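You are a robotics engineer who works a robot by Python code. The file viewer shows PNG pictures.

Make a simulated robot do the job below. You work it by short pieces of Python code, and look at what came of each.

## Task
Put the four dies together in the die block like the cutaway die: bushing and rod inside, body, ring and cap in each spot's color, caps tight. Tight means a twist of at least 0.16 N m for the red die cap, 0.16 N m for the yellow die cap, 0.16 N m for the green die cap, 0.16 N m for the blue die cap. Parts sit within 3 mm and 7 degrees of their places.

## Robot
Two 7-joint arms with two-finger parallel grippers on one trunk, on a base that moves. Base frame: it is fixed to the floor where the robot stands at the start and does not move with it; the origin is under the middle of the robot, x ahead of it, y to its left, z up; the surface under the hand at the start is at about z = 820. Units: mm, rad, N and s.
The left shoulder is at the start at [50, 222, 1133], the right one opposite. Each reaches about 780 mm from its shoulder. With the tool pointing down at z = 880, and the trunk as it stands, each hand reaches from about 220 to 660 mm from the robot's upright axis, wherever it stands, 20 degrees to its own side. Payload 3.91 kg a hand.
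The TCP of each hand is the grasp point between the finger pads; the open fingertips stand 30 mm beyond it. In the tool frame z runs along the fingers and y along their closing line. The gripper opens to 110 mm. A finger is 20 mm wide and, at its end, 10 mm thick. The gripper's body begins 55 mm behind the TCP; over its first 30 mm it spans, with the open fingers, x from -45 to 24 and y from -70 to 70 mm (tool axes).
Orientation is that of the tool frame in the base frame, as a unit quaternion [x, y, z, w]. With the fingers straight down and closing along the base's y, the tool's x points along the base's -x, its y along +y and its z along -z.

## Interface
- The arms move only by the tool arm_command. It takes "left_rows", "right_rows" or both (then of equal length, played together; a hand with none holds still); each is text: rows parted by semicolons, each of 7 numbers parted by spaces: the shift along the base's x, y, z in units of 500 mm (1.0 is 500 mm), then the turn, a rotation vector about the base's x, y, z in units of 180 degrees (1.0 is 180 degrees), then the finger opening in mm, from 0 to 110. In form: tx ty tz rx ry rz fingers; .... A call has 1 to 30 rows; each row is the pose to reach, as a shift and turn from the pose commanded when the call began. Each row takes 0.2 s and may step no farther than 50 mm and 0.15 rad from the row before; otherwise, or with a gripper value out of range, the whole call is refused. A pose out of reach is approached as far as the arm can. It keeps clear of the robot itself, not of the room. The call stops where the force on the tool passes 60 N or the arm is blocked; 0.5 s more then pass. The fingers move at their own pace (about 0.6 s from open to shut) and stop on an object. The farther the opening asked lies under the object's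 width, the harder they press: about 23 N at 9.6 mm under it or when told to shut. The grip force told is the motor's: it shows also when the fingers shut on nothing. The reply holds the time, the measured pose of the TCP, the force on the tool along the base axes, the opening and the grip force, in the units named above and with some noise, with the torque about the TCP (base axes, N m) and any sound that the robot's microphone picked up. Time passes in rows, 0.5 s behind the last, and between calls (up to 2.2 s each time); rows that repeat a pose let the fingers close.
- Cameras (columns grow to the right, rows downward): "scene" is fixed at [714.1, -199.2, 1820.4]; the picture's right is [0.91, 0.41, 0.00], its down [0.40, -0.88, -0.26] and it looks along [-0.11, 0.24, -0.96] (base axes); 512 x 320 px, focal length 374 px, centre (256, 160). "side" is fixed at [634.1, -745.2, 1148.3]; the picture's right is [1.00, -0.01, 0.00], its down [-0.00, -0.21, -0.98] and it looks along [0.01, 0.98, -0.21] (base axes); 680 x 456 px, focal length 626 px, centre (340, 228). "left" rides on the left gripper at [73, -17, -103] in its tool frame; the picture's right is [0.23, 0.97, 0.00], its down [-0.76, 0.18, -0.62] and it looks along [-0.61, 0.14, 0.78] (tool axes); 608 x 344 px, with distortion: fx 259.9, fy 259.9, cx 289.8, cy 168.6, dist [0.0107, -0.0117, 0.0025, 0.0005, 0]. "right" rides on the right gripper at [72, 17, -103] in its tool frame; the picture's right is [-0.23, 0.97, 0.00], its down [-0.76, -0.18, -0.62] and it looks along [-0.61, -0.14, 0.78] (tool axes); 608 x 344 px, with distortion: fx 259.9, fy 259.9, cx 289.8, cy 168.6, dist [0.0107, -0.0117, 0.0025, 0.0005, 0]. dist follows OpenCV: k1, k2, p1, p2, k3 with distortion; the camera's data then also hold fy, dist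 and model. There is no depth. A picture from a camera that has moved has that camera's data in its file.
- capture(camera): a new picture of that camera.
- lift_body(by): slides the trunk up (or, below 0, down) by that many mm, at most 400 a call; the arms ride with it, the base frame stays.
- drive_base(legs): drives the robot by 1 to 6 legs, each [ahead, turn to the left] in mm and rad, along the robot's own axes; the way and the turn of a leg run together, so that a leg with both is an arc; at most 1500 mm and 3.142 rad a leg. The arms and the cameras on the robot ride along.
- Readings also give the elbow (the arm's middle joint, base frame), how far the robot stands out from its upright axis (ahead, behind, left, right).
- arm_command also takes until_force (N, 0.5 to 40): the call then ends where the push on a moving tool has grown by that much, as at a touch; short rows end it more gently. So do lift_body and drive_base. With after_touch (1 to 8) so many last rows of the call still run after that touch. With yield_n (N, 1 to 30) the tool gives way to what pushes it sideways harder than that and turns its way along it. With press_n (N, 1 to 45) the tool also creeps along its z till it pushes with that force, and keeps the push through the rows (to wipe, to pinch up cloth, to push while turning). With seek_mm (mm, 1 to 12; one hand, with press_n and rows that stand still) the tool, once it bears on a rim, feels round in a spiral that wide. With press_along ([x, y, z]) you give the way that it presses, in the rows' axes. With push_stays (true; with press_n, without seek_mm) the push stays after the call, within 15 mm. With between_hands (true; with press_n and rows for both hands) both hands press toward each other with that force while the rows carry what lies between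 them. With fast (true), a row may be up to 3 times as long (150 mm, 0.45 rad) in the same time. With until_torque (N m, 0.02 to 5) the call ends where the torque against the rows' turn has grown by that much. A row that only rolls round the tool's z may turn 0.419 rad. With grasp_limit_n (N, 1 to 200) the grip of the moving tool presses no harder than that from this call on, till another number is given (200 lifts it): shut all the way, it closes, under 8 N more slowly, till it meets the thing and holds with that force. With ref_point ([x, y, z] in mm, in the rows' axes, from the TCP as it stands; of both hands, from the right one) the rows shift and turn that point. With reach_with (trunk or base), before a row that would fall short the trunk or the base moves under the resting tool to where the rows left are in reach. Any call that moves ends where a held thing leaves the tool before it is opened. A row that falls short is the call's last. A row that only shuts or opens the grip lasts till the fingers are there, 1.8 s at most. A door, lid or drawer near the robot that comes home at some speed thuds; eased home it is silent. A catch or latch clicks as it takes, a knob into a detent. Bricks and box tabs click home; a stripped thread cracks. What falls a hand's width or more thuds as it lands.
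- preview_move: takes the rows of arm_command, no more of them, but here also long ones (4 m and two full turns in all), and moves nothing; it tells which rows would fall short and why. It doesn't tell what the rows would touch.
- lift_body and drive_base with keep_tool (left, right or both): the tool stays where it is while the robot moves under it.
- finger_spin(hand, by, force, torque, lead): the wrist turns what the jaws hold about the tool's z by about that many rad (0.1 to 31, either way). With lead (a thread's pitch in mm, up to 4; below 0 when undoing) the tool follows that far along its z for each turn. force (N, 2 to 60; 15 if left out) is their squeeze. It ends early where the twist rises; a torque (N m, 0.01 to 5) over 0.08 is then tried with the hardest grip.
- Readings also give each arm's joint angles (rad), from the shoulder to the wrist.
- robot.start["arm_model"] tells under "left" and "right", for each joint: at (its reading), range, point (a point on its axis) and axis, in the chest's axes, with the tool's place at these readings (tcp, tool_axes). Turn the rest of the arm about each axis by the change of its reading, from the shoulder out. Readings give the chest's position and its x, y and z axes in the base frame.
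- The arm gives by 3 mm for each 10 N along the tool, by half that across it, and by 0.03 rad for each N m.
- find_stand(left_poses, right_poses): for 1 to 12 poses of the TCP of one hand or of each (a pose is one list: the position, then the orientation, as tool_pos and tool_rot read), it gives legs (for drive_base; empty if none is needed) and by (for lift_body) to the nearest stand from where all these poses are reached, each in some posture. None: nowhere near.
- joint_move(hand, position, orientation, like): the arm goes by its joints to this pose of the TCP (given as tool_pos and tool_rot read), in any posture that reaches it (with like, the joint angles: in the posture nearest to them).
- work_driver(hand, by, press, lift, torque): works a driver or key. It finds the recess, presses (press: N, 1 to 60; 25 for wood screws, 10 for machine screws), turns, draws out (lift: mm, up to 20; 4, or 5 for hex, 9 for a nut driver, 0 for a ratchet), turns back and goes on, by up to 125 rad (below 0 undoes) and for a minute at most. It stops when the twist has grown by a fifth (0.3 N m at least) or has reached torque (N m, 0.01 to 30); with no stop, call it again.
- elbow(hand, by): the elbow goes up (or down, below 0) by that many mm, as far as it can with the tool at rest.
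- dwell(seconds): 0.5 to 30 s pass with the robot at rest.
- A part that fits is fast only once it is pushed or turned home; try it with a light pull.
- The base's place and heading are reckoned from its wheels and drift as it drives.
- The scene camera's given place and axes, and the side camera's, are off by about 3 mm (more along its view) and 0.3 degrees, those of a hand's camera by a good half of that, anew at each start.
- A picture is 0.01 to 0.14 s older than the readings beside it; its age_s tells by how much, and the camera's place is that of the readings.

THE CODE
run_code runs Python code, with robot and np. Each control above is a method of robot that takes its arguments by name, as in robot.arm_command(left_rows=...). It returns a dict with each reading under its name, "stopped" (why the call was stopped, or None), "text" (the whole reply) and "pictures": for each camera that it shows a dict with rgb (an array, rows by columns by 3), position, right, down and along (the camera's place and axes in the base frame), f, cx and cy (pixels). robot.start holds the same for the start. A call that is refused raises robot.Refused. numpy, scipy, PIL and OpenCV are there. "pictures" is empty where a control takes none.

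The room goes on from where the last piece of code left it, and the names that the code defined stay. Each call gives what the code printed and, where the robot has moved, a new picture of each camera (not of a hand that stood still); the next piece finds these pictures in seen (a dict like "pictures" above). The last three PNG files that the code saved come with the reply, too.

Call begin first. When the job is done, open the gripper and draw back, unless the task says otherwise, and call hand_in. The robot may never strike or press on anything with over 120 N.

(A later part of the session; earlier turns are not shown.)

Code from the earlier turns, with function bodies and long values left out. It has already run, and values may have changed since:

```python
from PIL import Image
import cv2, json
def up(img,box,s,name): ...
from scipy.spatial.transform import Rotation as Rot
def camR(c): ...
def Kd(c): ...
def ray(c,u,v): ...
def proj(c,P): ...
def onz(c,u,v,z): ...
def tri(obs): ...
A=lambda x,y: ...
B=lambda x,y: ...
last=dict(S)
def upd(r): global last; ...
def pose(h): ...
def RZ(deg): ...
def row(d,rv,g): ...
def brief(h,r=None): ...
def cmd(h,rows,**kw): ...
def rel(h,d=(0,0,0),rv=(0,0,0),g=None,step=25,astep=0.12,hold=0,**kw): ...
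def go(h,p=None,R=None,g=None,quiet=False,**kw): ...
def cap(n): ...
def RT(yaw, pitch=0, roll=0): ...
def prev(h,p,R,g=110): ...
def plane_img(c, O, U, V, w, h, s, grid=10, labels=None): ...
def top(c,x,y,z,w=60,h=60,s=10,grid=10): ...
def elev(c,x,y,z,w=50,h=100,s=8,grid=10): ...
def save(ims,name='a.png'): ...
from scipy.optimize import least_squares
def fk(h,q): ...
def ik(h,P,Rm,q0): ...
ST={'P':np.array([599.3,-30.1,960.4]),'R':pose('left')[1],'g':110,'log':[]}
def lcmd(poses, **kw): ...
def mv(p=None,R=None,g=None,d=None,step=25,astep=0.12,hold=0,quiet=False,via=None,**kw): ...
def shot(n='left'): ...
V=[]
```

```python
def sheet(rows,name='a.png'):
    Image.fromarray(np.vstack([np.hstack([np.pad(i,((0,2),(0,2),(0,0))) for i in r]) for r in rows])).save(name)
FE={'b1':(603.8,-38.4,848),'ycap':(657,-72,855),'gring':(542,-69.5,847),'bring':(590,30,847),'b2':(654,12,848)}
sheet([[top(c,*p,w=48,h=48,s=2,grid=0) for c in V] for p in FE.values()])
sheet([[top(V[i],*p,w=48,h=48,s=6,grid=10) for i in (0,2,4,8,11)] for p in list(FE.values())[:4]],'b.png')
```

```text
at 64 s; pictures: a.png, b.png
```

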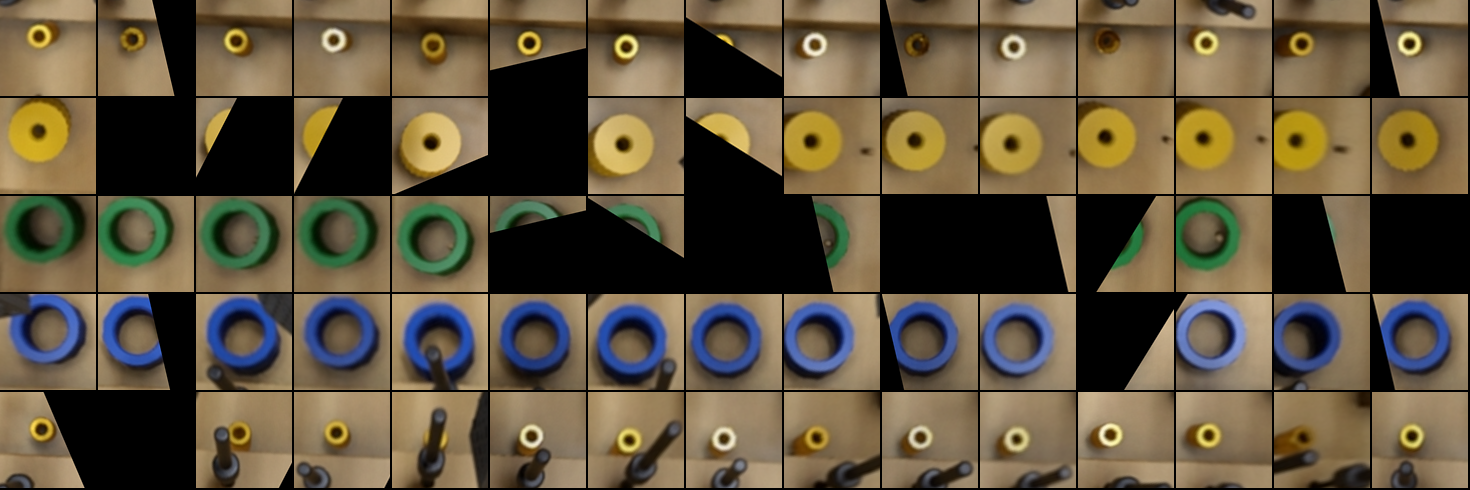

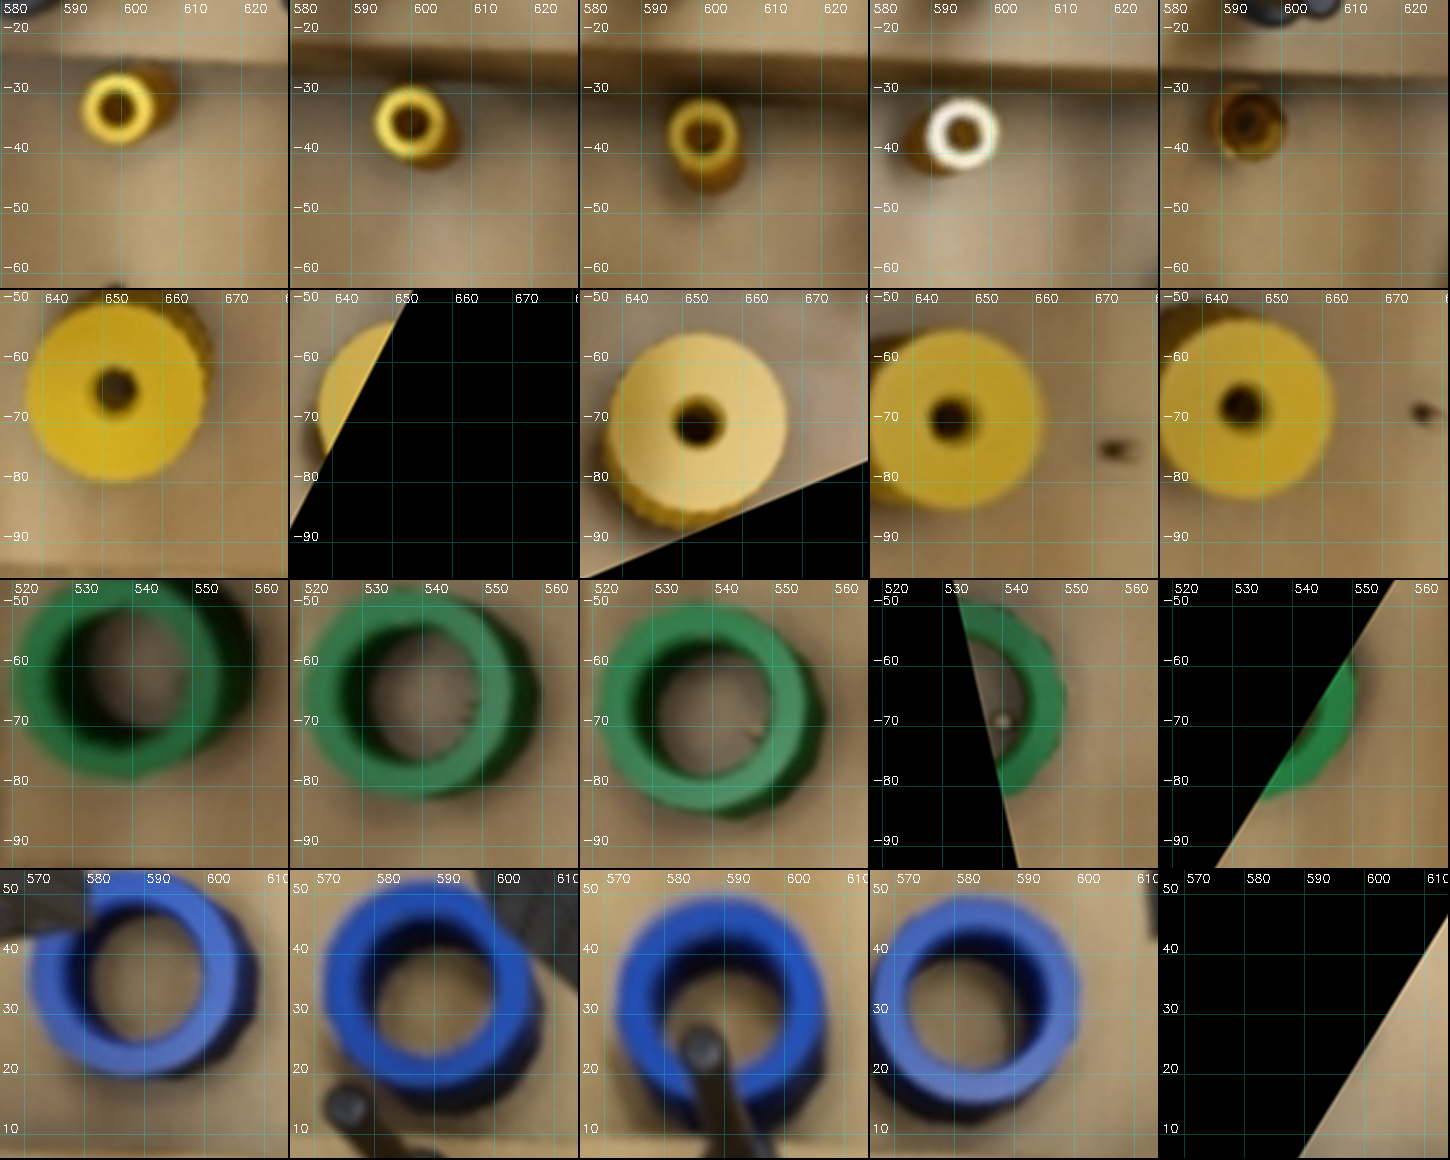

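```python
from scipy.ndimage import map_coordinates, gaussian_filter
from scipy.optimize import minimize
def fitcirc(c,P,radii,search=6,s=6,ang=None,show=False,free_r=False,pw=0.7):
    w=2*(max(radii)+search+3)
    im=plane_img(c,P,(1,0,0),(0,1,0),w,w,s,0).astype(np.float32)
    valid=cv2.erode((im.sum(2)>0).astype(np.uint8),np.ones((13,13),np.uint8))
    im=np.sqrt(np.maximum(im,0)+10)
    g=gaussian_filter(im,(1.5,1.5,0));gy,gx=np.gradient(g,axis=(0,1));gx*=valid[...,None];gy*=valid[...,None]
    th=np.linspace(0,2*np.pi,72,endpoint=False) if ang is None else np.radians(ang)
    N=im.shape[0];cs,sn=np.cos(th),np.sin(th)
    def score(dx,dy,k=1.,order=1):
        tot=0
        for r in radii:
            X=N/2-.5+(dx+k*r*cs)*s;Y=N/2-.5-(dy+k*r*sn)*s
            v=0
            for ch in range(3):
                v=v+(map_coordinates(gx[...,ch],[Y,X],order=order)*cs-map_coordinates(gy[...,ch],[Y,X],order=order)*sn)**2
            tot+=np.mean(v**(pw/2))
        return tot
    gs=np.arange(-search,search+.01,0.75)
    best=max(((score(a,b,1,0),a,b) for a in gs for b in gs))
    if free_r: o=minimize(lambda x:-score(*x),[best[1],best[2],1],method='Nelder-Mead',options=dict(xatol=.005,fatol=1e-5,initial_simplex=np.array([best[1],best[2],1])+np.vstack([np.zeros(3),np.diag([.4,.4,.02])])))
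    else: o=minimize(lambda x:-score(*x),best[1:],method='Nelder-Mead',options=dict(xatol=.01,fatol=1e-5,initial_simplex=np.array(best[1:])+np.array([[0,0],[.4,0],[0,.4]])))
    Q=np.array(P,float)+[o.x[0],o.x[1],0]
    k=o.x[2] if free_r else 1
    vis=None
    if show:
        vis=plane_img(c,P,(1,0,0),(0,1,0),w,w,s,0)
        for r in radii:
            for t in np.linspace(0,2*np.pi,24,endpoint=False):
                cv2.circle(vis,(int((N/2-.5+(o.x[0]+k*r*np.cos(t))*s)*16),int((N/2-.5-(o.x[1]+k*r*np.sin(t))*s)*16)),12,(255,0,255),-1,cv2.LINE_AA,4)
    return Q,-o.fun,k,vis
FE={'b1':((598,-35,848),(5.9,3.0),[0,1,2,3,4,5,6,8,10,12,13,14]),'ycap':((650,-68,855),(15,),[0,4,6,8,9,10,11,12,13,14]),'gring':((537,-65,847),(17,11.7),[0,1,2,3,4,12]),'bring':((587,34,847),(17,11.7),[0,1,2,3,4,5,6,7,8,9,10,12,13,14]),'b2':((649,15,848),(5.9,3.0),[0,3,5,6,7,9,10,11,12,14])}
OBS=[];rows=[]
for n,(P,rad,idx) in FE.items():
    rr=[]
    for i in idx:
        Q,sc_,k,vis=fitcirc(V[i],P,rad,show=True,free_r=True)
        OBS.append((n,i,proj(V[i],Q)[0]));rr.append(cv2.resize(vis,(110,110),interpolation=cv2.INTER_AREA));print(n,i,Q,round(k,3),end=' | ')
    print();rows.append(rr+[np.zeros((110,110,3),np.uint8)]*(14-len(rr)))
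sheet(rows)
```

```text
b1 0 [599.41 -32.55 848.  ] 0.965 | b1 1 [596.99 -34.15 848.  ] 0.98 | b1 2 [599.93 -34.83 848.  ] 0.979 | b1 3 [599.69 -34.38 848.  ] 0.982 | b1 4 [600.37 -37.12 848.  ] 0.996 | b1 5 [599.47 -35.91 848.  ] 0.967 | b1 6 [598.99 -37.82 848.  ] 0.98 | b1 8 [595.28 -36.76 848.  ] 0.987 | b1 10 [596.61 -37.86 848.  ] 0.983 | b1 12 [594.89 -35.83 848.  ] 0.952 | b1 13 [593.65 -36.34 848.  ] 0.98 | b1 14 [598.58 -36.25 848.  ] 0.964 | 
ycap 0 [652.27 -64.94 855.  ] 0.983 | ycap 4 [652.64 -70.25 855.  ] 0.985 | ycap 6 [650.77 -71.16 855.  ] 0.988 | ycap 8 [646.91 -69.59 855.  ] 0.992 | ycap 9 [649.74 -69.44 855.  ] 0.99 | ycap 10 [648.76 -70.89 855.  ] 1.003 | ycap 11 [646.95 -67.77 855.  ] 0.991 | ycap 12 [646.69 -68.31 855.  ] 0.997 | ycap 13 [644.49 -69.25 855.  ] 0.981 | ycap 14 [651.15 -69.18 855.  ] 0.996 | 
gring 0 [537.98 -61.75 847.  ] 0.994 | gring 1 [535.32 -63.28 847.  ] 0.996 | gring 2 [538.17 -64.58 847.  ] 1.005 | gring 3 [543.44 -63.19 847.  ] 0.978 | gring 4 [538.67 -66.88 847.  ] 1.007 | gring 12 [532.67 -65.07 847.  ] 1.007 | 
bring 0 [588.59  36.84 847.  ] 1.006 | bring 1 [585.42  35.21 847.  ] 0.992 | bring 2 [588.95  34.42 847.  ] 0.996 | bring 3 [588.74  35.05 847.  ] 1.003 | bring 4 [589.45  31.77 847.  ] 0.994 | bring 5 [588.62  32.94 847.  ] 0.996 | bring 6 [588.11  30.86 847.  ] 0.996 | bring 7 [586.35  31.86 847.  ] 1.007 | bring 8 [583.71  32.17 847.  ] 1.012 | bring 9 [586.87  32.56 847.  ] 1.008 | bring 10 [585.17  31.59 847.  ] 1.019 | bring 12 [583.36  33.7  847.  ] 1.026 | bring 13 [581.9   32.74 847.  ] 1.006 | bring 14 [587.38  33.23 847.  ] 1.002 | 
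b2 0 [650.8   17.28 848.  ] 0.956 | b2 3 [651.25  15.58 848.  ] 0.945 | b2 5 [650.79  13.75 848.  ] 0.959 | b2 6 [650.66  11.68 848.  ] 0.948 | b2 7 [649.09  12.4  848.  ] 0.963 | b2 9 [649.2   13.17 848.  ] 0.962 | b2 10 [648.34  12.16 848.  ] 0.977 | b2 11 [646.22  14.54 848.  ] 0.958 | b2 12 [646.3   14.22 848.  ] 0.956 | b2 14 [649.99  13.74 848.  ] 0.947 |
at 64 s; pictures: a.png
```

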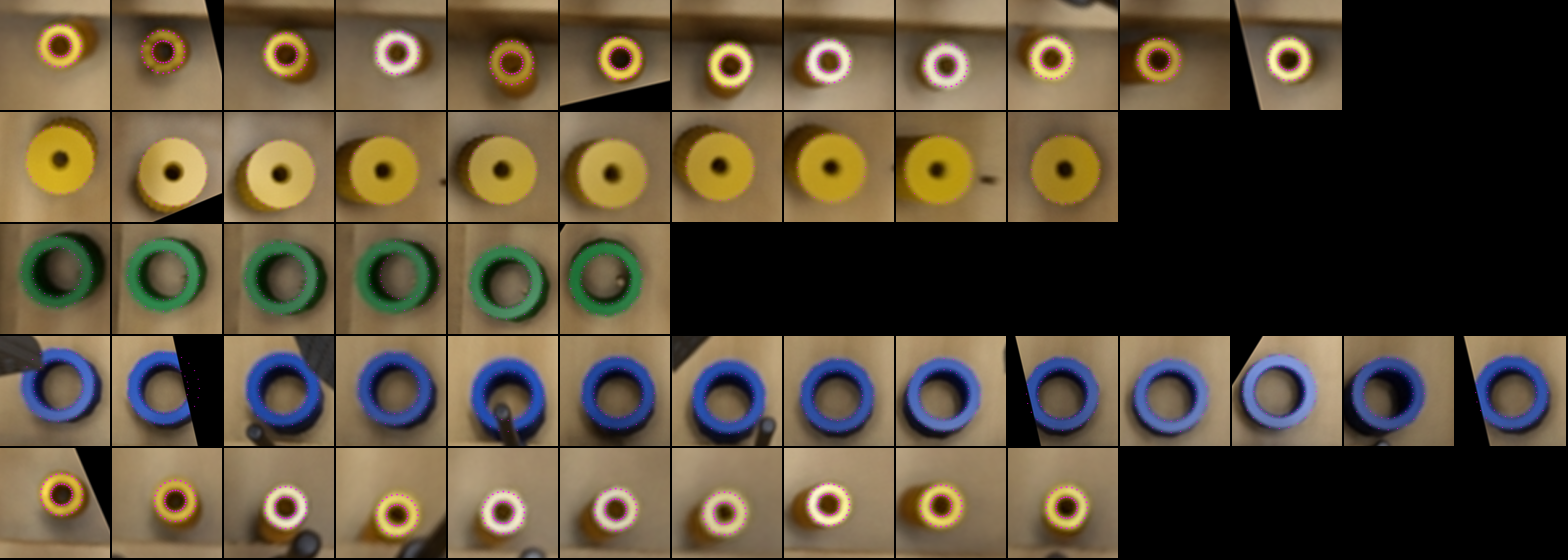

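```python
OBS=[o for o in OBS if (o[0],o[1])!=('gring',3)]
def Rc_(c): return Rot.from_matrix(camR(c).T)
RM=Rot.concatenate([Rot.from_quat(c['tq']).inv()*Rc_(c) for c in V]).mean()
print('rot scatter',np.degrees(np.std([(Rot.from_quat(c['tq']).inv()*Rc_(c)*RM.inv()).as_rotvec() for c in V],0)))
TM=np.mean([Rot.from_quat(c['tq']).inv().apply(c['position']-c['tp']) for c in V],0);print(TM,np.mean([Rot.from_quat(c['tq']).inv().apply(c['position']-c['CP']) for c in V],0))
TM=np.array([72.6,-16.5,-103.9])
def toolR(c): return Rot.concatenate([Rot.from_quat(c['tq']),Rc_(c)*RM.inv()]).mean()
def toolP(c,wcp=0.5): 
    m=0.5*(c['tp']+c['position']-toolR(c).apply(TM))
    return wcp*c['CP']+(1-wcp)*m
def mkcam(c,P,R,dt,dr):
    o=dict(c);Rm=(R*RM*Rot.from_rotvec(dr)).as_matrix()
    o['position']=P+R.apply(TM+dt);o['right'],o['down'],o['along']=Rm.T;o['P']=P;o['R']=R
    return o
names=list(FE);TR=[toolR(c) for c in V]
def BA(wcp,sp=0.4):
    TP=[toolP(c,wcp) for c in V]
    def f(x):
        dt,dr=x[:3],x[3:6];F=x[6:21].reshape(5,3);D=x[21:].reshape(-1,6)
        cs=[mkcam(c,TP[i]+D[i,:3],Rot.from_rotvec(D[i,3:])*TR[i],dt,dr) for i,c in enumerate(V)]
        e=[(proj(cs[i],F[names.index(n)])[0]-uv)/0.2 for n,i,uv in OBS]
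        return np.r_[np.ravel(e),dt/2,dr/0.004,D[:,:3].ravel()/sp,D[:,3:].ravel()/0.0008]
    x0=np.r_[np.zeros(6),np.ravel([FE[n][0] for n in names]),np.zeros(6*len(V))]
    r=least_squares(f,x0,x_scale='jac');x=r.x
    cov=np.linalg.inv(r.jac.T@r.jac)
    print('wcp',wcp,'cost',r.cost,'px rms',np.sqrt(np.mean(r.fun[:2*len(OBS)]**2))*.2);print('dt',x[:3],'dr deg',np.degrees(x[3:6]),'sd',np.sqrt(np.diag(cov))[:3],np.degrees(np.sqrt(np.diag(cov))[3:6]));print(x[6:21].reshape(5,3));print('pose rms',x[21:].reshape(-1,6)[:,:3].std(0))
    return x
for w in (0,1,0.5): xb=BA(w)
```

```text
rot scatter [0.1  0.07 0.05]
[  72.53  -16.47 -103.92] [  72.52  -16.42 -104.  ]
wcp 0 cost 45.46478261258003 px rms 0.11150765033256865
dt [-0.39  1.15  0.6 ] dr deg [0.07 0.1  0.01] sd [0.43 0.47 1.18] [0.1  0.13 0.14]
[[597.82 -35.1  842.57]
 [651.48 -68.7  848.23]
 [534.27 -65.34 840.4 ]
 [586.28  35.93 840.79]
 [650.27  15.89 842.46]]
pose rms [0.65 0.33 0.16]
wcp 1 cost 31.36386694147384 px rms 0.10918809230582292
dt [-0.75  1.13  1.53] dr deg [0.07 0.06 0.14] sd [0.43 0.47 1.18] [0.1  0.13 0.14]
[[598.14 -35.29 842.56]
 [651.5  -68.89 848.12]
 [534.87 -65.22 840.54]
 [586.83  35.45 840.81]
 [650.51  15.4  842.41]]
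pose rms [0.33 0.33 0.26]
wcp 0.5 cost 30.73725787263388 px rms 0.10595113470938158
dt [-0.58  1.14  1.07] dr deg [0.07 0.08 0.07] sd [0.43 0.47 1.18] [0.1  0.13 0.14]
[[597.98 -35.19 842.57]
 [651.49 -68.79 848.18]
 [534.57 -65.28 840.48]
 [586.55  35.69 840.8 ]
 [650.39  15.64 842.43]]
pose rms [0.43 0.29 0.17]
at 64 s; pictures: none, as the robot has not moved
```

```python
DT,DR=xb[:3].copy(),xb[3:6].copy()
PARTS={n:xb[6+3*i:9+3*i].copy() for i,n in enumerate(names)}
def look(wcp=0.6):
    c=shot(); return mkcam(c,toolP(c,0 if ST.get('reset') else wcp),toolR(c),DT,DR)
VC=[mkcam(c,toolP(c,.6),toolR(c),DT,DR) for c in V]
mv((600,-40,1000),RZ(0))
VB=[]
for p,yaw in [((470,60,930),0),((470,-20,920),0),((430,-40,930),0),((470,-110,920),0),((470,-160,920),0),((460,-130,930),90),((460,-40,930),90),((455,40,930),90)]:
    if not VB: mv((470,40,1000),quiet=True)
    mv(p,RZ(yaw),hold=1,quiet=True);VB.append(look())
H0={'red':(453,81,841),'yellow':(454.5,2,841),'green':(456,-78,841),'blue':(457,-157,841)}
sheet([[top(c,*p,w=40,h=40,s=4.5,grid=10) for c in VB] for p in H0.values()])
Image.fromarray(np.vstack([np.hstack([VB[i]['rgb'][:260],VB[i+1]['rgb'][:260]]) for i in (0,2,4,6)])).save('b.png')
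```

```text
left t=65 p=[ 600.6  -40.9 1001.1] ypr=[ 0.11 -0.11  0.11] F=[ 0.8 -0.1 -1.3] M=[0.02 0.02 0.  ] w=109.9 g=0.0 stop=None
at 78 s; pictures: scene, left, side, a.png, b.png
```

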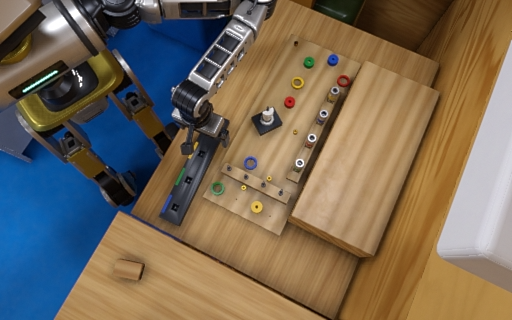

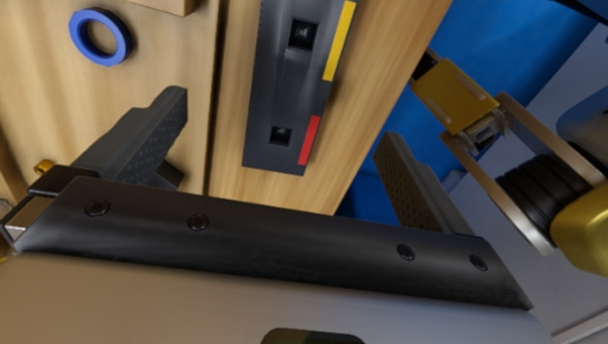

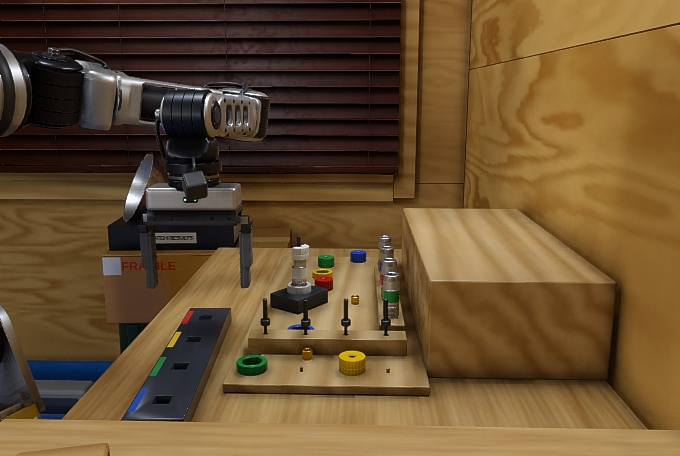

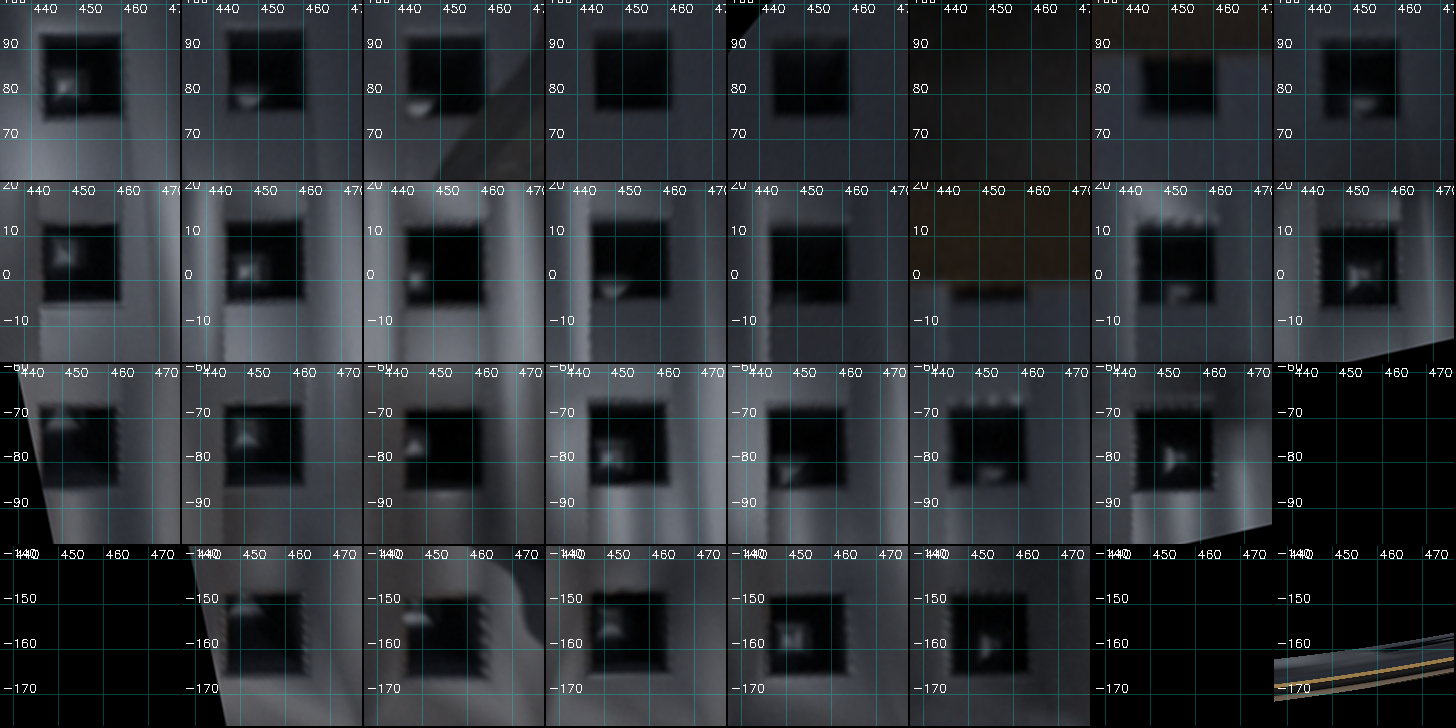

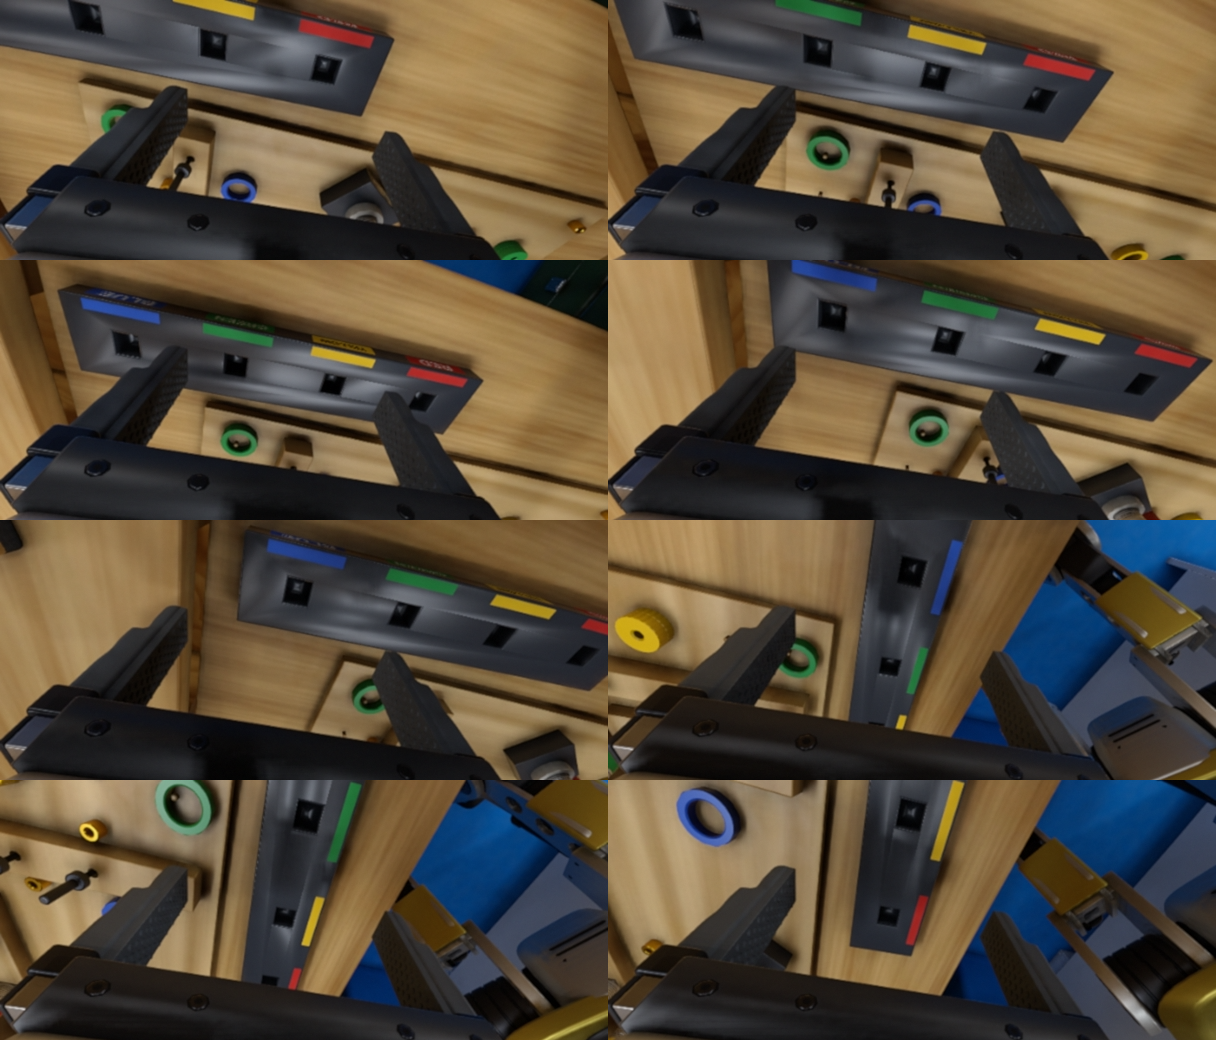

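```python
def fitsq(c,P,a=17.5,yaw=0.8,search=4,s=6):
    w=a+2*search+10
    im=plane_img(c,P,(1,0,0),(0,1,0),w,w,s,0).astype(np.float32).mean(2)
    g=gaussian_filter(np.sqrt(im+3),1.5);gy,gx=np.gradient(g);N=im.shape[0]
    t=np.linspace(-.4,.4,15)
    def score(x):
        dx,dy,aa=x;tot=0
        for k in range(4):
            th=np.radians(yaw)+k*np.pi/2;n=np.array([np.cos(th),np.sin(th)]);tt=np.array([-n[1],n[0]])
            p=np.array([dx,dy])+n*aa/2+t[:,None]*aa*tt
            X=N/2-.5+p[:,0]*s;Y=N/2-.5-p[:,1]*s
            tot+=np.mean(map_coordinates(gx,[Y,X],order=1)*n[0]-map_coordinates(gy,[Y,X],order=1)*n[1])
        return tot
    gs=np.arange(-search,search+.01,.5)
    b=max((score((u,v,a)),u,v) for u in gs for v in gs)
    x0=np.array([b[1],b[2],a]);o=minimize(lambda x:-score(x),x0,method='Nelder-Mead',options=dict(xatol=.01,fatol=1e-6,initial_simplex=x0+np.vstack([np.zeros(3),.3*np.eye(3)])))
    return np.array(P,float)+[o.x[0],o.x[1],0],o.x[2]
H0={'red':((451,84,841),[0,1,3,4,7]),'yellow':((452,4,841),[0,1,2,3,4,6,7]),'green':((453,-76,841),[1,2,3,4,5,6]),'blue':((454,-156,841),[1,2,3,4,5])}
HOLE={}
for n,(P,idx) in H0.items():
    ob=[]
    for i in idx:
        Q,a=fitsq(VB[i],P);print('  ',n,i,Q,round(a,2));ob.append((VB[i],*proj(VB[i],Q)[0]))
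    HOLE[n],e=tri(ob);print(n,HOLE[n],e)
mv((455,40,1020),quiet=True)
mv((660,70,1020),RZ(0),quiet=True)
VD=[]
for p,yaw in [((660,70,990),0),((700,75,985),0),((700,145,985),0),((660,180,990),0),((700,220,985),0),((700,295,985),0),((660,300,990),0)]:
    mv(p,RZ(yaw),hold=1,quiet=True);VD.append(look())
B0={'green':(707,70,905),'red':(710,144,905),'blue':(713,218,905),'yellow':(716,293,905)}
sheet([[top(c,*p,w=40,h=40,s=5,grid=10) for c in VD] for p in B0.values()])
save([elev(VD[i],*B0[n][:2],870,50,90,7) for n,i in [('green',0),('red',3),('blue',3),('yellow',6)]],'b.png')
```

```text
red 0 [451.4   84.36 841.  ] 17.25
   red 1 [451.99  85.26 841.  ] 17.21
   red 3 [452.38  85.3  841.  ] 16.77
   red 4 [451.49  83.9  841.  ] 16.5
   red 7 [452.29  83.43 841.  ] 16.63
red [451.88  84.44 840.98] [0.67, 1.0, 0.89, 0.52, 1.09]
   yellow 0 [452.55   3.81 841.  ] 16.75
   yellow 1 [452.92   4.64 841.  ] 16.9
   yellow 2 [452.18   3.56 841.  ] 16.61
   yellow 3 [453.22   4.6  841.  ] 16.92
   yellow 4 [452.59   3.51 841.  ] 16.71
   yellow 6 [453.22   3.44 841.  ] 16.62
   yellow 7 [453.25   3.13 841.  ] 16.71
yellow [452.91   3.93 840.65] [0.54, 1.1, 0.65, 1.08, 0.28, 0.41, 1.3]
   green 1 [454.22 -76.25 841.  ] 17.36
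   green 2 [453.52 -77.23 841.  ] 17.07
   green 3 [454.24 -76.01 841.  ] 17.17
   green 4 [453.67 -76.82 841.  ] 17.14
   green 5 [453.27 -76.28 841.  ] 16.69
   green 6 [454.27 -77.6  841.  ] 16.69
green [453.83 -76.76 841.21] [1.12, 0.78, 1.03, 0.34, 0.67, 1.59]
   blue 1 [ 455.37 -156.59  841.  ] 16.95
   blue 2 [ 454.8  -157.37  841.  ] 16.79
   blue 3 [ 455.43 -156.4   841.  ] 17.22
   blue 4 [ 454.69 -156.9   841.  ] 16.87
   blue 5 [ 454.56 -156.65  841.  ] 16.88
blue [ 454.88 -156.71  841.35] [1.11, 0.87, 0.96, 0.54, 0.4]
at 90 s; pictures: scene, left, side, a.png, b.png
```

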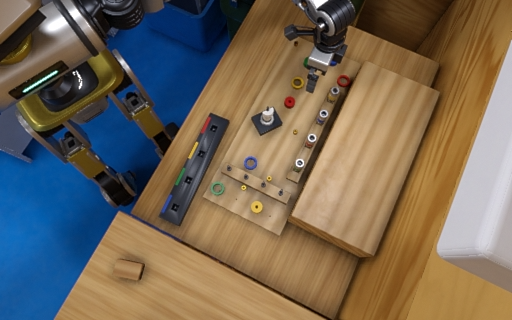

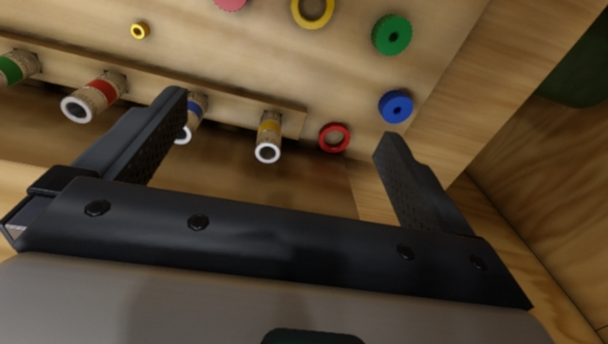

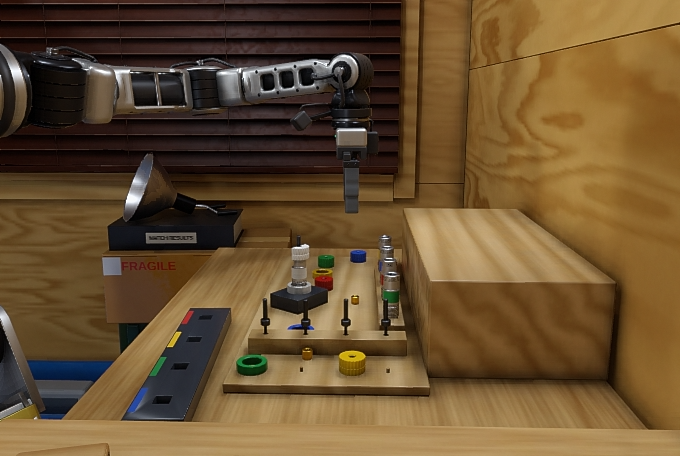

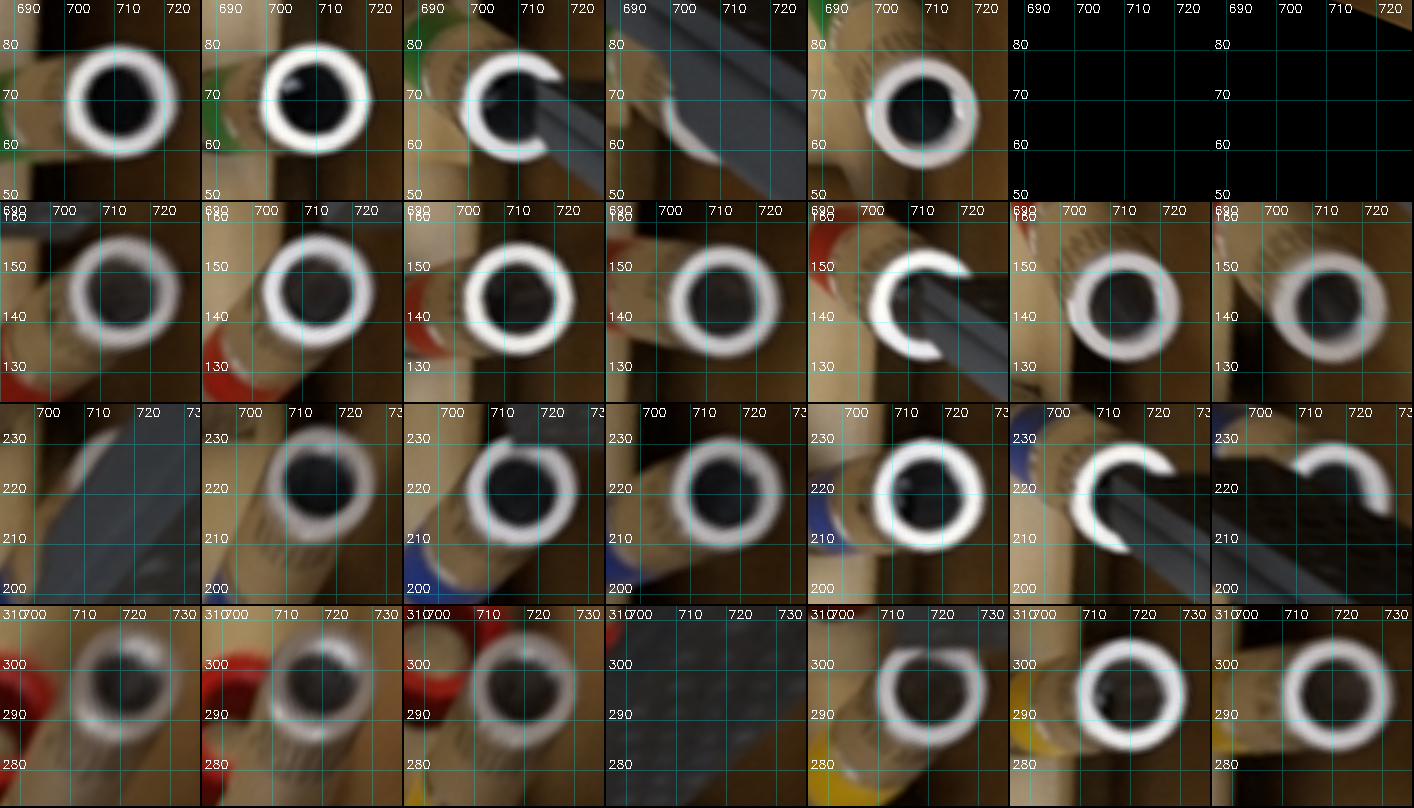

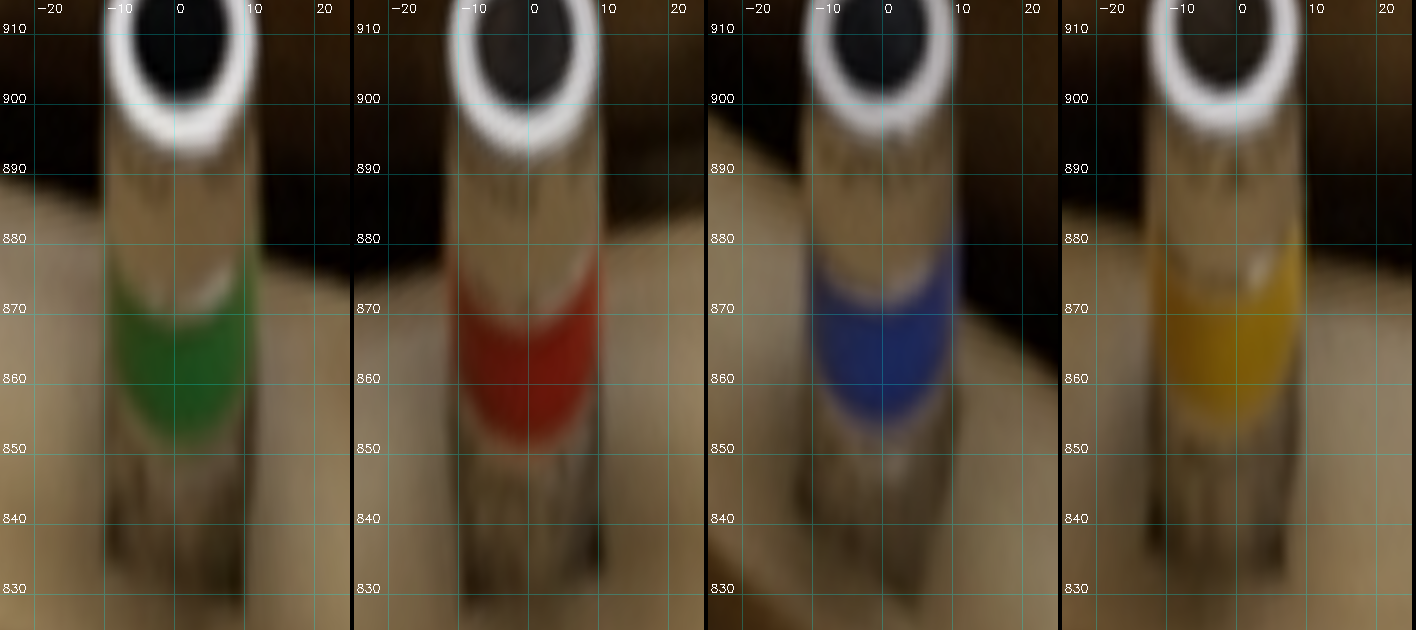

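```python
def multi(views,P,rad,search=5,verbose=True,it=2,**kw):
    P=np.array(P,float)
    for _ in range(it):
        ob=[];ks=[]
        for c in views:
            Q,s_,k,_v=fitcirc(c,P,rad,search=search,free_r=True,**kw);ob.append((c,*proj(c,Q)[0]));ks.append(round(k,3))
        P,e=tri(ob);search=2
    if verbose: print(P,e,ks)
    return P
BODY={}
for n,idx in [('green',[0,1,2,4]),('red',[0,1,2,3,5,6]),('blue',[1,2,3,4]),('yellow',[1,2,4,5,6])]:
    BODY[n]=multi([VD[i] for i in idx],np.array(B0[n])+[2,1,1],(11,7))
print(np.degrees(np.arctan2(*(BODY['yellow']-BODY['green'])[:2])))
sheet([[top(c,*BODY[n][:2],z,w=50,h=50,s=6,grid=10) for n,c in [('green',VD[0]),('red',VD[2]),('blue',VD[4]),('yellow',VD[6])]] for z in (845,)]+[[top(c,*BODY[n][:2],845,w=50,h=50,s=6,grid=10) for n,c in [('green',VD[2]),('red',VD[0]),('blue',VD[2]),('yellow',VD[4])]]])
save([top(VD[3],700,180,845,80,330,3.5,10)],'b.png')
```

```text
[708.31  69.73 908.41] [0.74, 0.46, 0.46, 0.24] [np.float64(0.986), np.float64(0.987), np.float64(0.987), np.float64(0.976)]
[712.02 144.62 907.55] [0.78, 0.45, 0.44, 0.34, 0.57, 0.32] [np.float64(1.001), np.float64(0.988), np.float64(0.992), np.float64(0.994), np.float64(0.989), np.float64(0.988)]
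[715.34 219.4  907.71] [0.26, 0.38, 0.15, 0.48] [np.float64(0.971), np.float64(0.98), np.float64(0.992), np.float64(1.001)]
[719.26 295.05 906.51] [0.68, 0.47, 0.64, 0.09, 0.61] [np.float64(0.953), np.float64(0.976), np.float64(0.981), np.float64(1.007), np.float64(1.004)]
2.781514860407748
at 90 s; pictures: a.png, b.png
```

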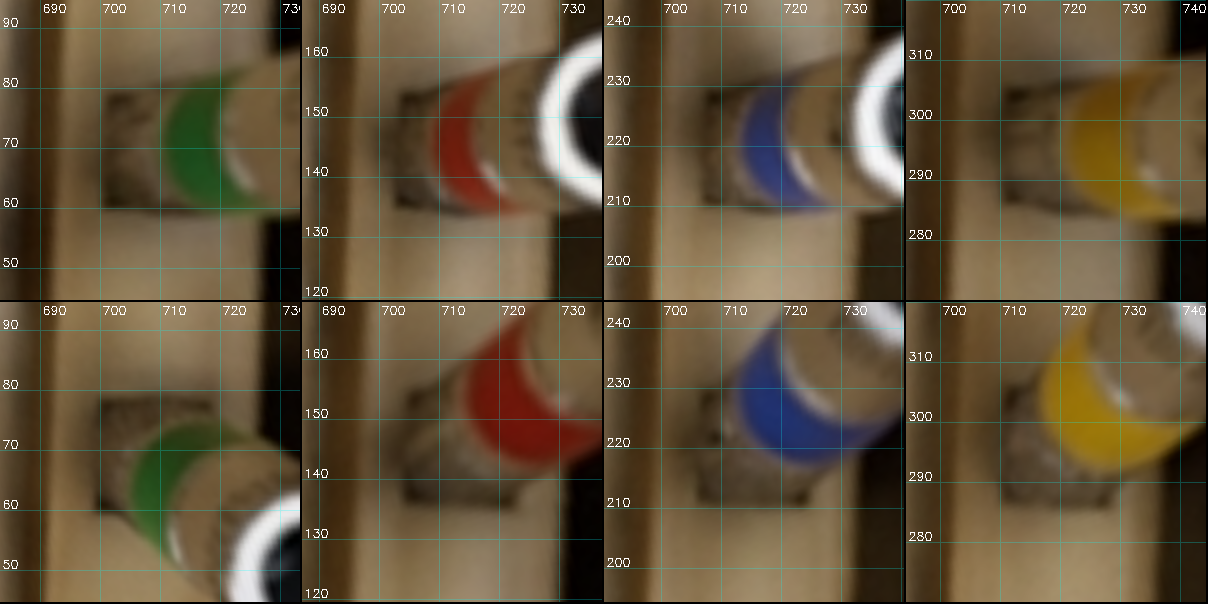

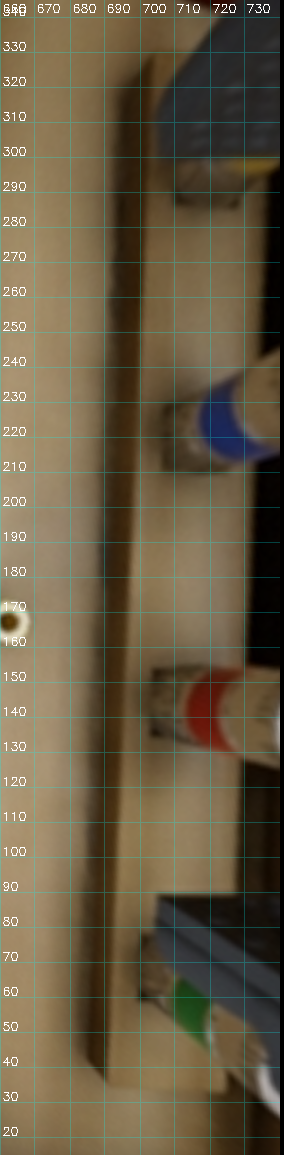

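```python
for n in BODY: BODY[n][2]=907.5
def toolview(c):
    o=dict(c);Rm=(RM*Rot.from_rotvec(DR)).as_matrix();o['position']=TM+DT;o['right'],o['down'],o['along']=Rm.T;return o
def overlay(c,pts,box=(200,30,400,200),s=5,col=(255,0,255),lines=None):
    x0,y0,x1,y1=box
    im=cv2.resize(c['rgb'][y0:y1,x0:x1],None,fx=s,fy=s,interpolation=cv2.INTER_CUBIC)
    f=lambda p:(int(((p[0]-x0+.5)*s-.5)*16),int(((p[1]-y0+.5)*s-.5)*16))
    if pts is not None and len(pts):
        for p in proj(c,pts): cv2.circle(im,f(p),20,col,-1,cv2.LINE_AA,4)
    return im
def gam(im,g=.6): return (255*(im/255.)**g).astype(np.uint8)
b=BODY['red']
mv((b[0],b[1],960),RZ(-2.7),g=44,hold=2)
c=look();ct=toolview(c);w=c['w']/2
pts=[(x,sy*w,z) for sy in(-1,1) for x in (-10,10) for z in (30,20,10,0)]+[(0,0,30),(0,0,0)]
save(gam(overlay(ct,pts,(190,40,400,220),6)))
print(fitcirc(c,b,(11,7),free_r=True)[:3])
```

```text
left t=92 p=[712.4 143.4 959.8] ypr=[-2.86  0.12  0.11] F=[-0.6  0.  -0.7] M=[ 0.   -0.03  0.  ] w=43.8 g=0.0 stop=None
(array([711.91, 145.07, 907.5 ]), np.float64(1.7887008994961846), np.float64(1.0132712355063753))
at 92 s; pictures: scene, left, side, a.png
```

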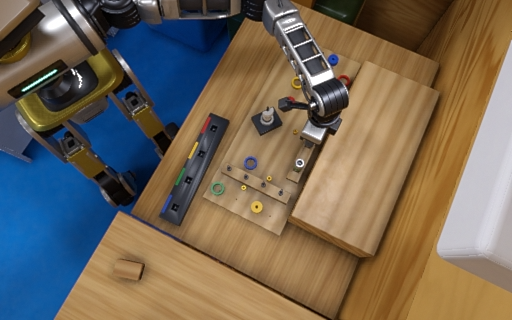

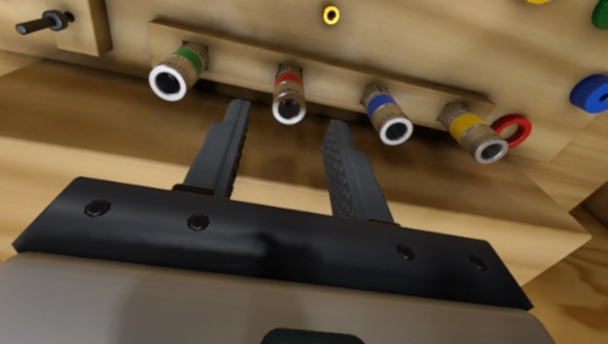

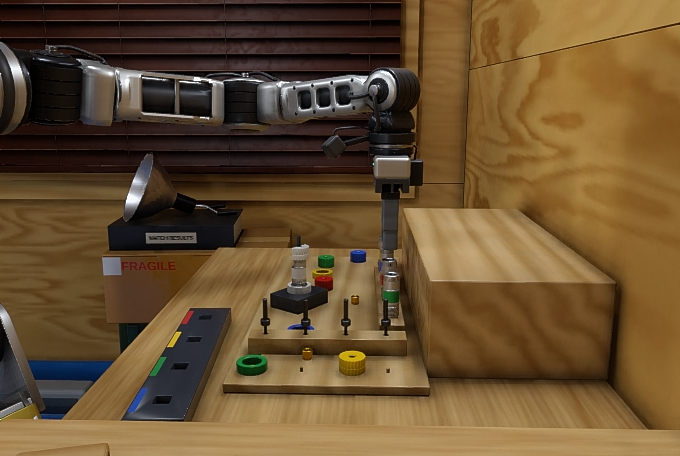

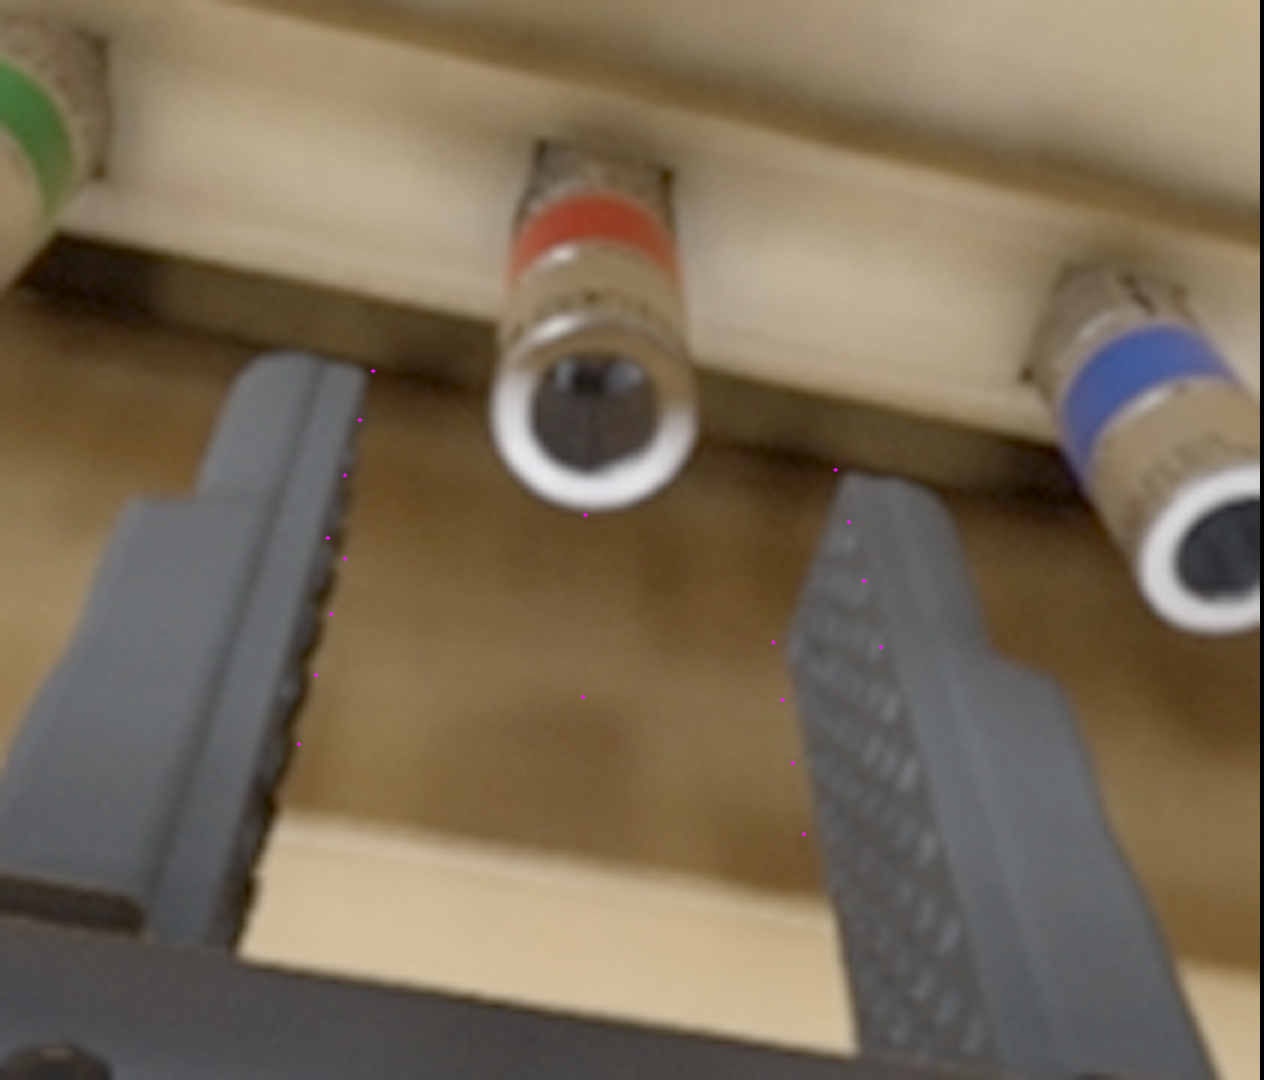

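```python
r=mv((712.0,144.8,900),until_force=4,step=10,hold=1)
print(r['text'])
c=look();print(fitcirc(c,(712,144.8,907.5),(11,7),free_r=True)[:3]);ct=toolview(c);print(fitcirc(ct,(0,0,-7.5),(11,7),free_r=True)[:3])
r=mv(g=0,hold=3)
c2=look();print(fitcirc(toolview(c2),(0,0,-7.5),(11,7),free_r=True)[:3])
save([gam(overlay(k,None,(220,40,370,220),4)) for k in (c,c2)])
```

```text
left t=95 p=[712.2 144.6 899.7] ypr=[-2.86  0.12  0.11] F=[-0.4  0.5 -0.3] M=[ 0.01  0.02 -0.01] w=43.8 g=0.1 stop=None
time: 94.8
left_tool_pos: [712.2, 144.6, 899.7]
left_tool_rot: [0.025, 1.0, 0.001, -0.001]
left_ft_force: [-0.4, 0.5, -0.3]
left_moment: [0.01, 0.02, -0.01]
left_gripper_width: 43.8
left_grasp_force: 0.1
left_joint angles: [1.241, 1.086, -1.292, 1.314, -1.714, 1.52, -2.471]
left_elbow: [483.1, 318.9, 1107.6]
right_tool_pos: [143.6, -473.4, 1101.2]
right_tool_rot: [0.475, 0.88, -0.002, 0.0]
right_ft_force: [0.2, 0.0, 0.3]
right_moment: [0.01, -0.01, -0.05]
right_gripper_width: 110.0
right_grasp_force: 0.1
right_joint angles: [1.963, 1.562, -1.436, 2.136, -1.267, 2.009, -2.018]
right_elbow: [-115.5, -490.0, 1161.4]
left joints allow a turn about the tool's z of: [0.524, -5.411]
trunk travel left (down, up): [-394.0, 89.0]
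robot x, y, heading: [76.3, 2.1, -0.509]
stands out: [532.0, 293.0, 538.0, 581.0]
chest position: [76.8, -0.5, 1152.2]
chest axes: [[0.8733, -0.4871, 0.0], [0.4871, 0.8733, 0.0], [-0.0001, 0.0, 1.0]]
stops so far: 1
(array([712.06, 145.19, 907.5 ]), np.float64(1.1276563486277027), np.float64(1.005062666996427))
(array([ 0.02,  0.39, -7.5 ]), np.float64(1.1282761543176263), np.float64(1.0059967585500216))
left t=96 p=[712.2 144.8 899.9] ypr=[-2.86  0.12  0.11] F=[0.4 0.2 0.7] M=[ 0.06  0.01 -0.04] w=21.3 g=23.1 stop=None
(array([ 0.  , -0.37, -7.5 ]), np.float64(0.9537921371003759), np.float64(1.0033498934810052))
at 96 s; pictures: scene, left, side, a.png
```

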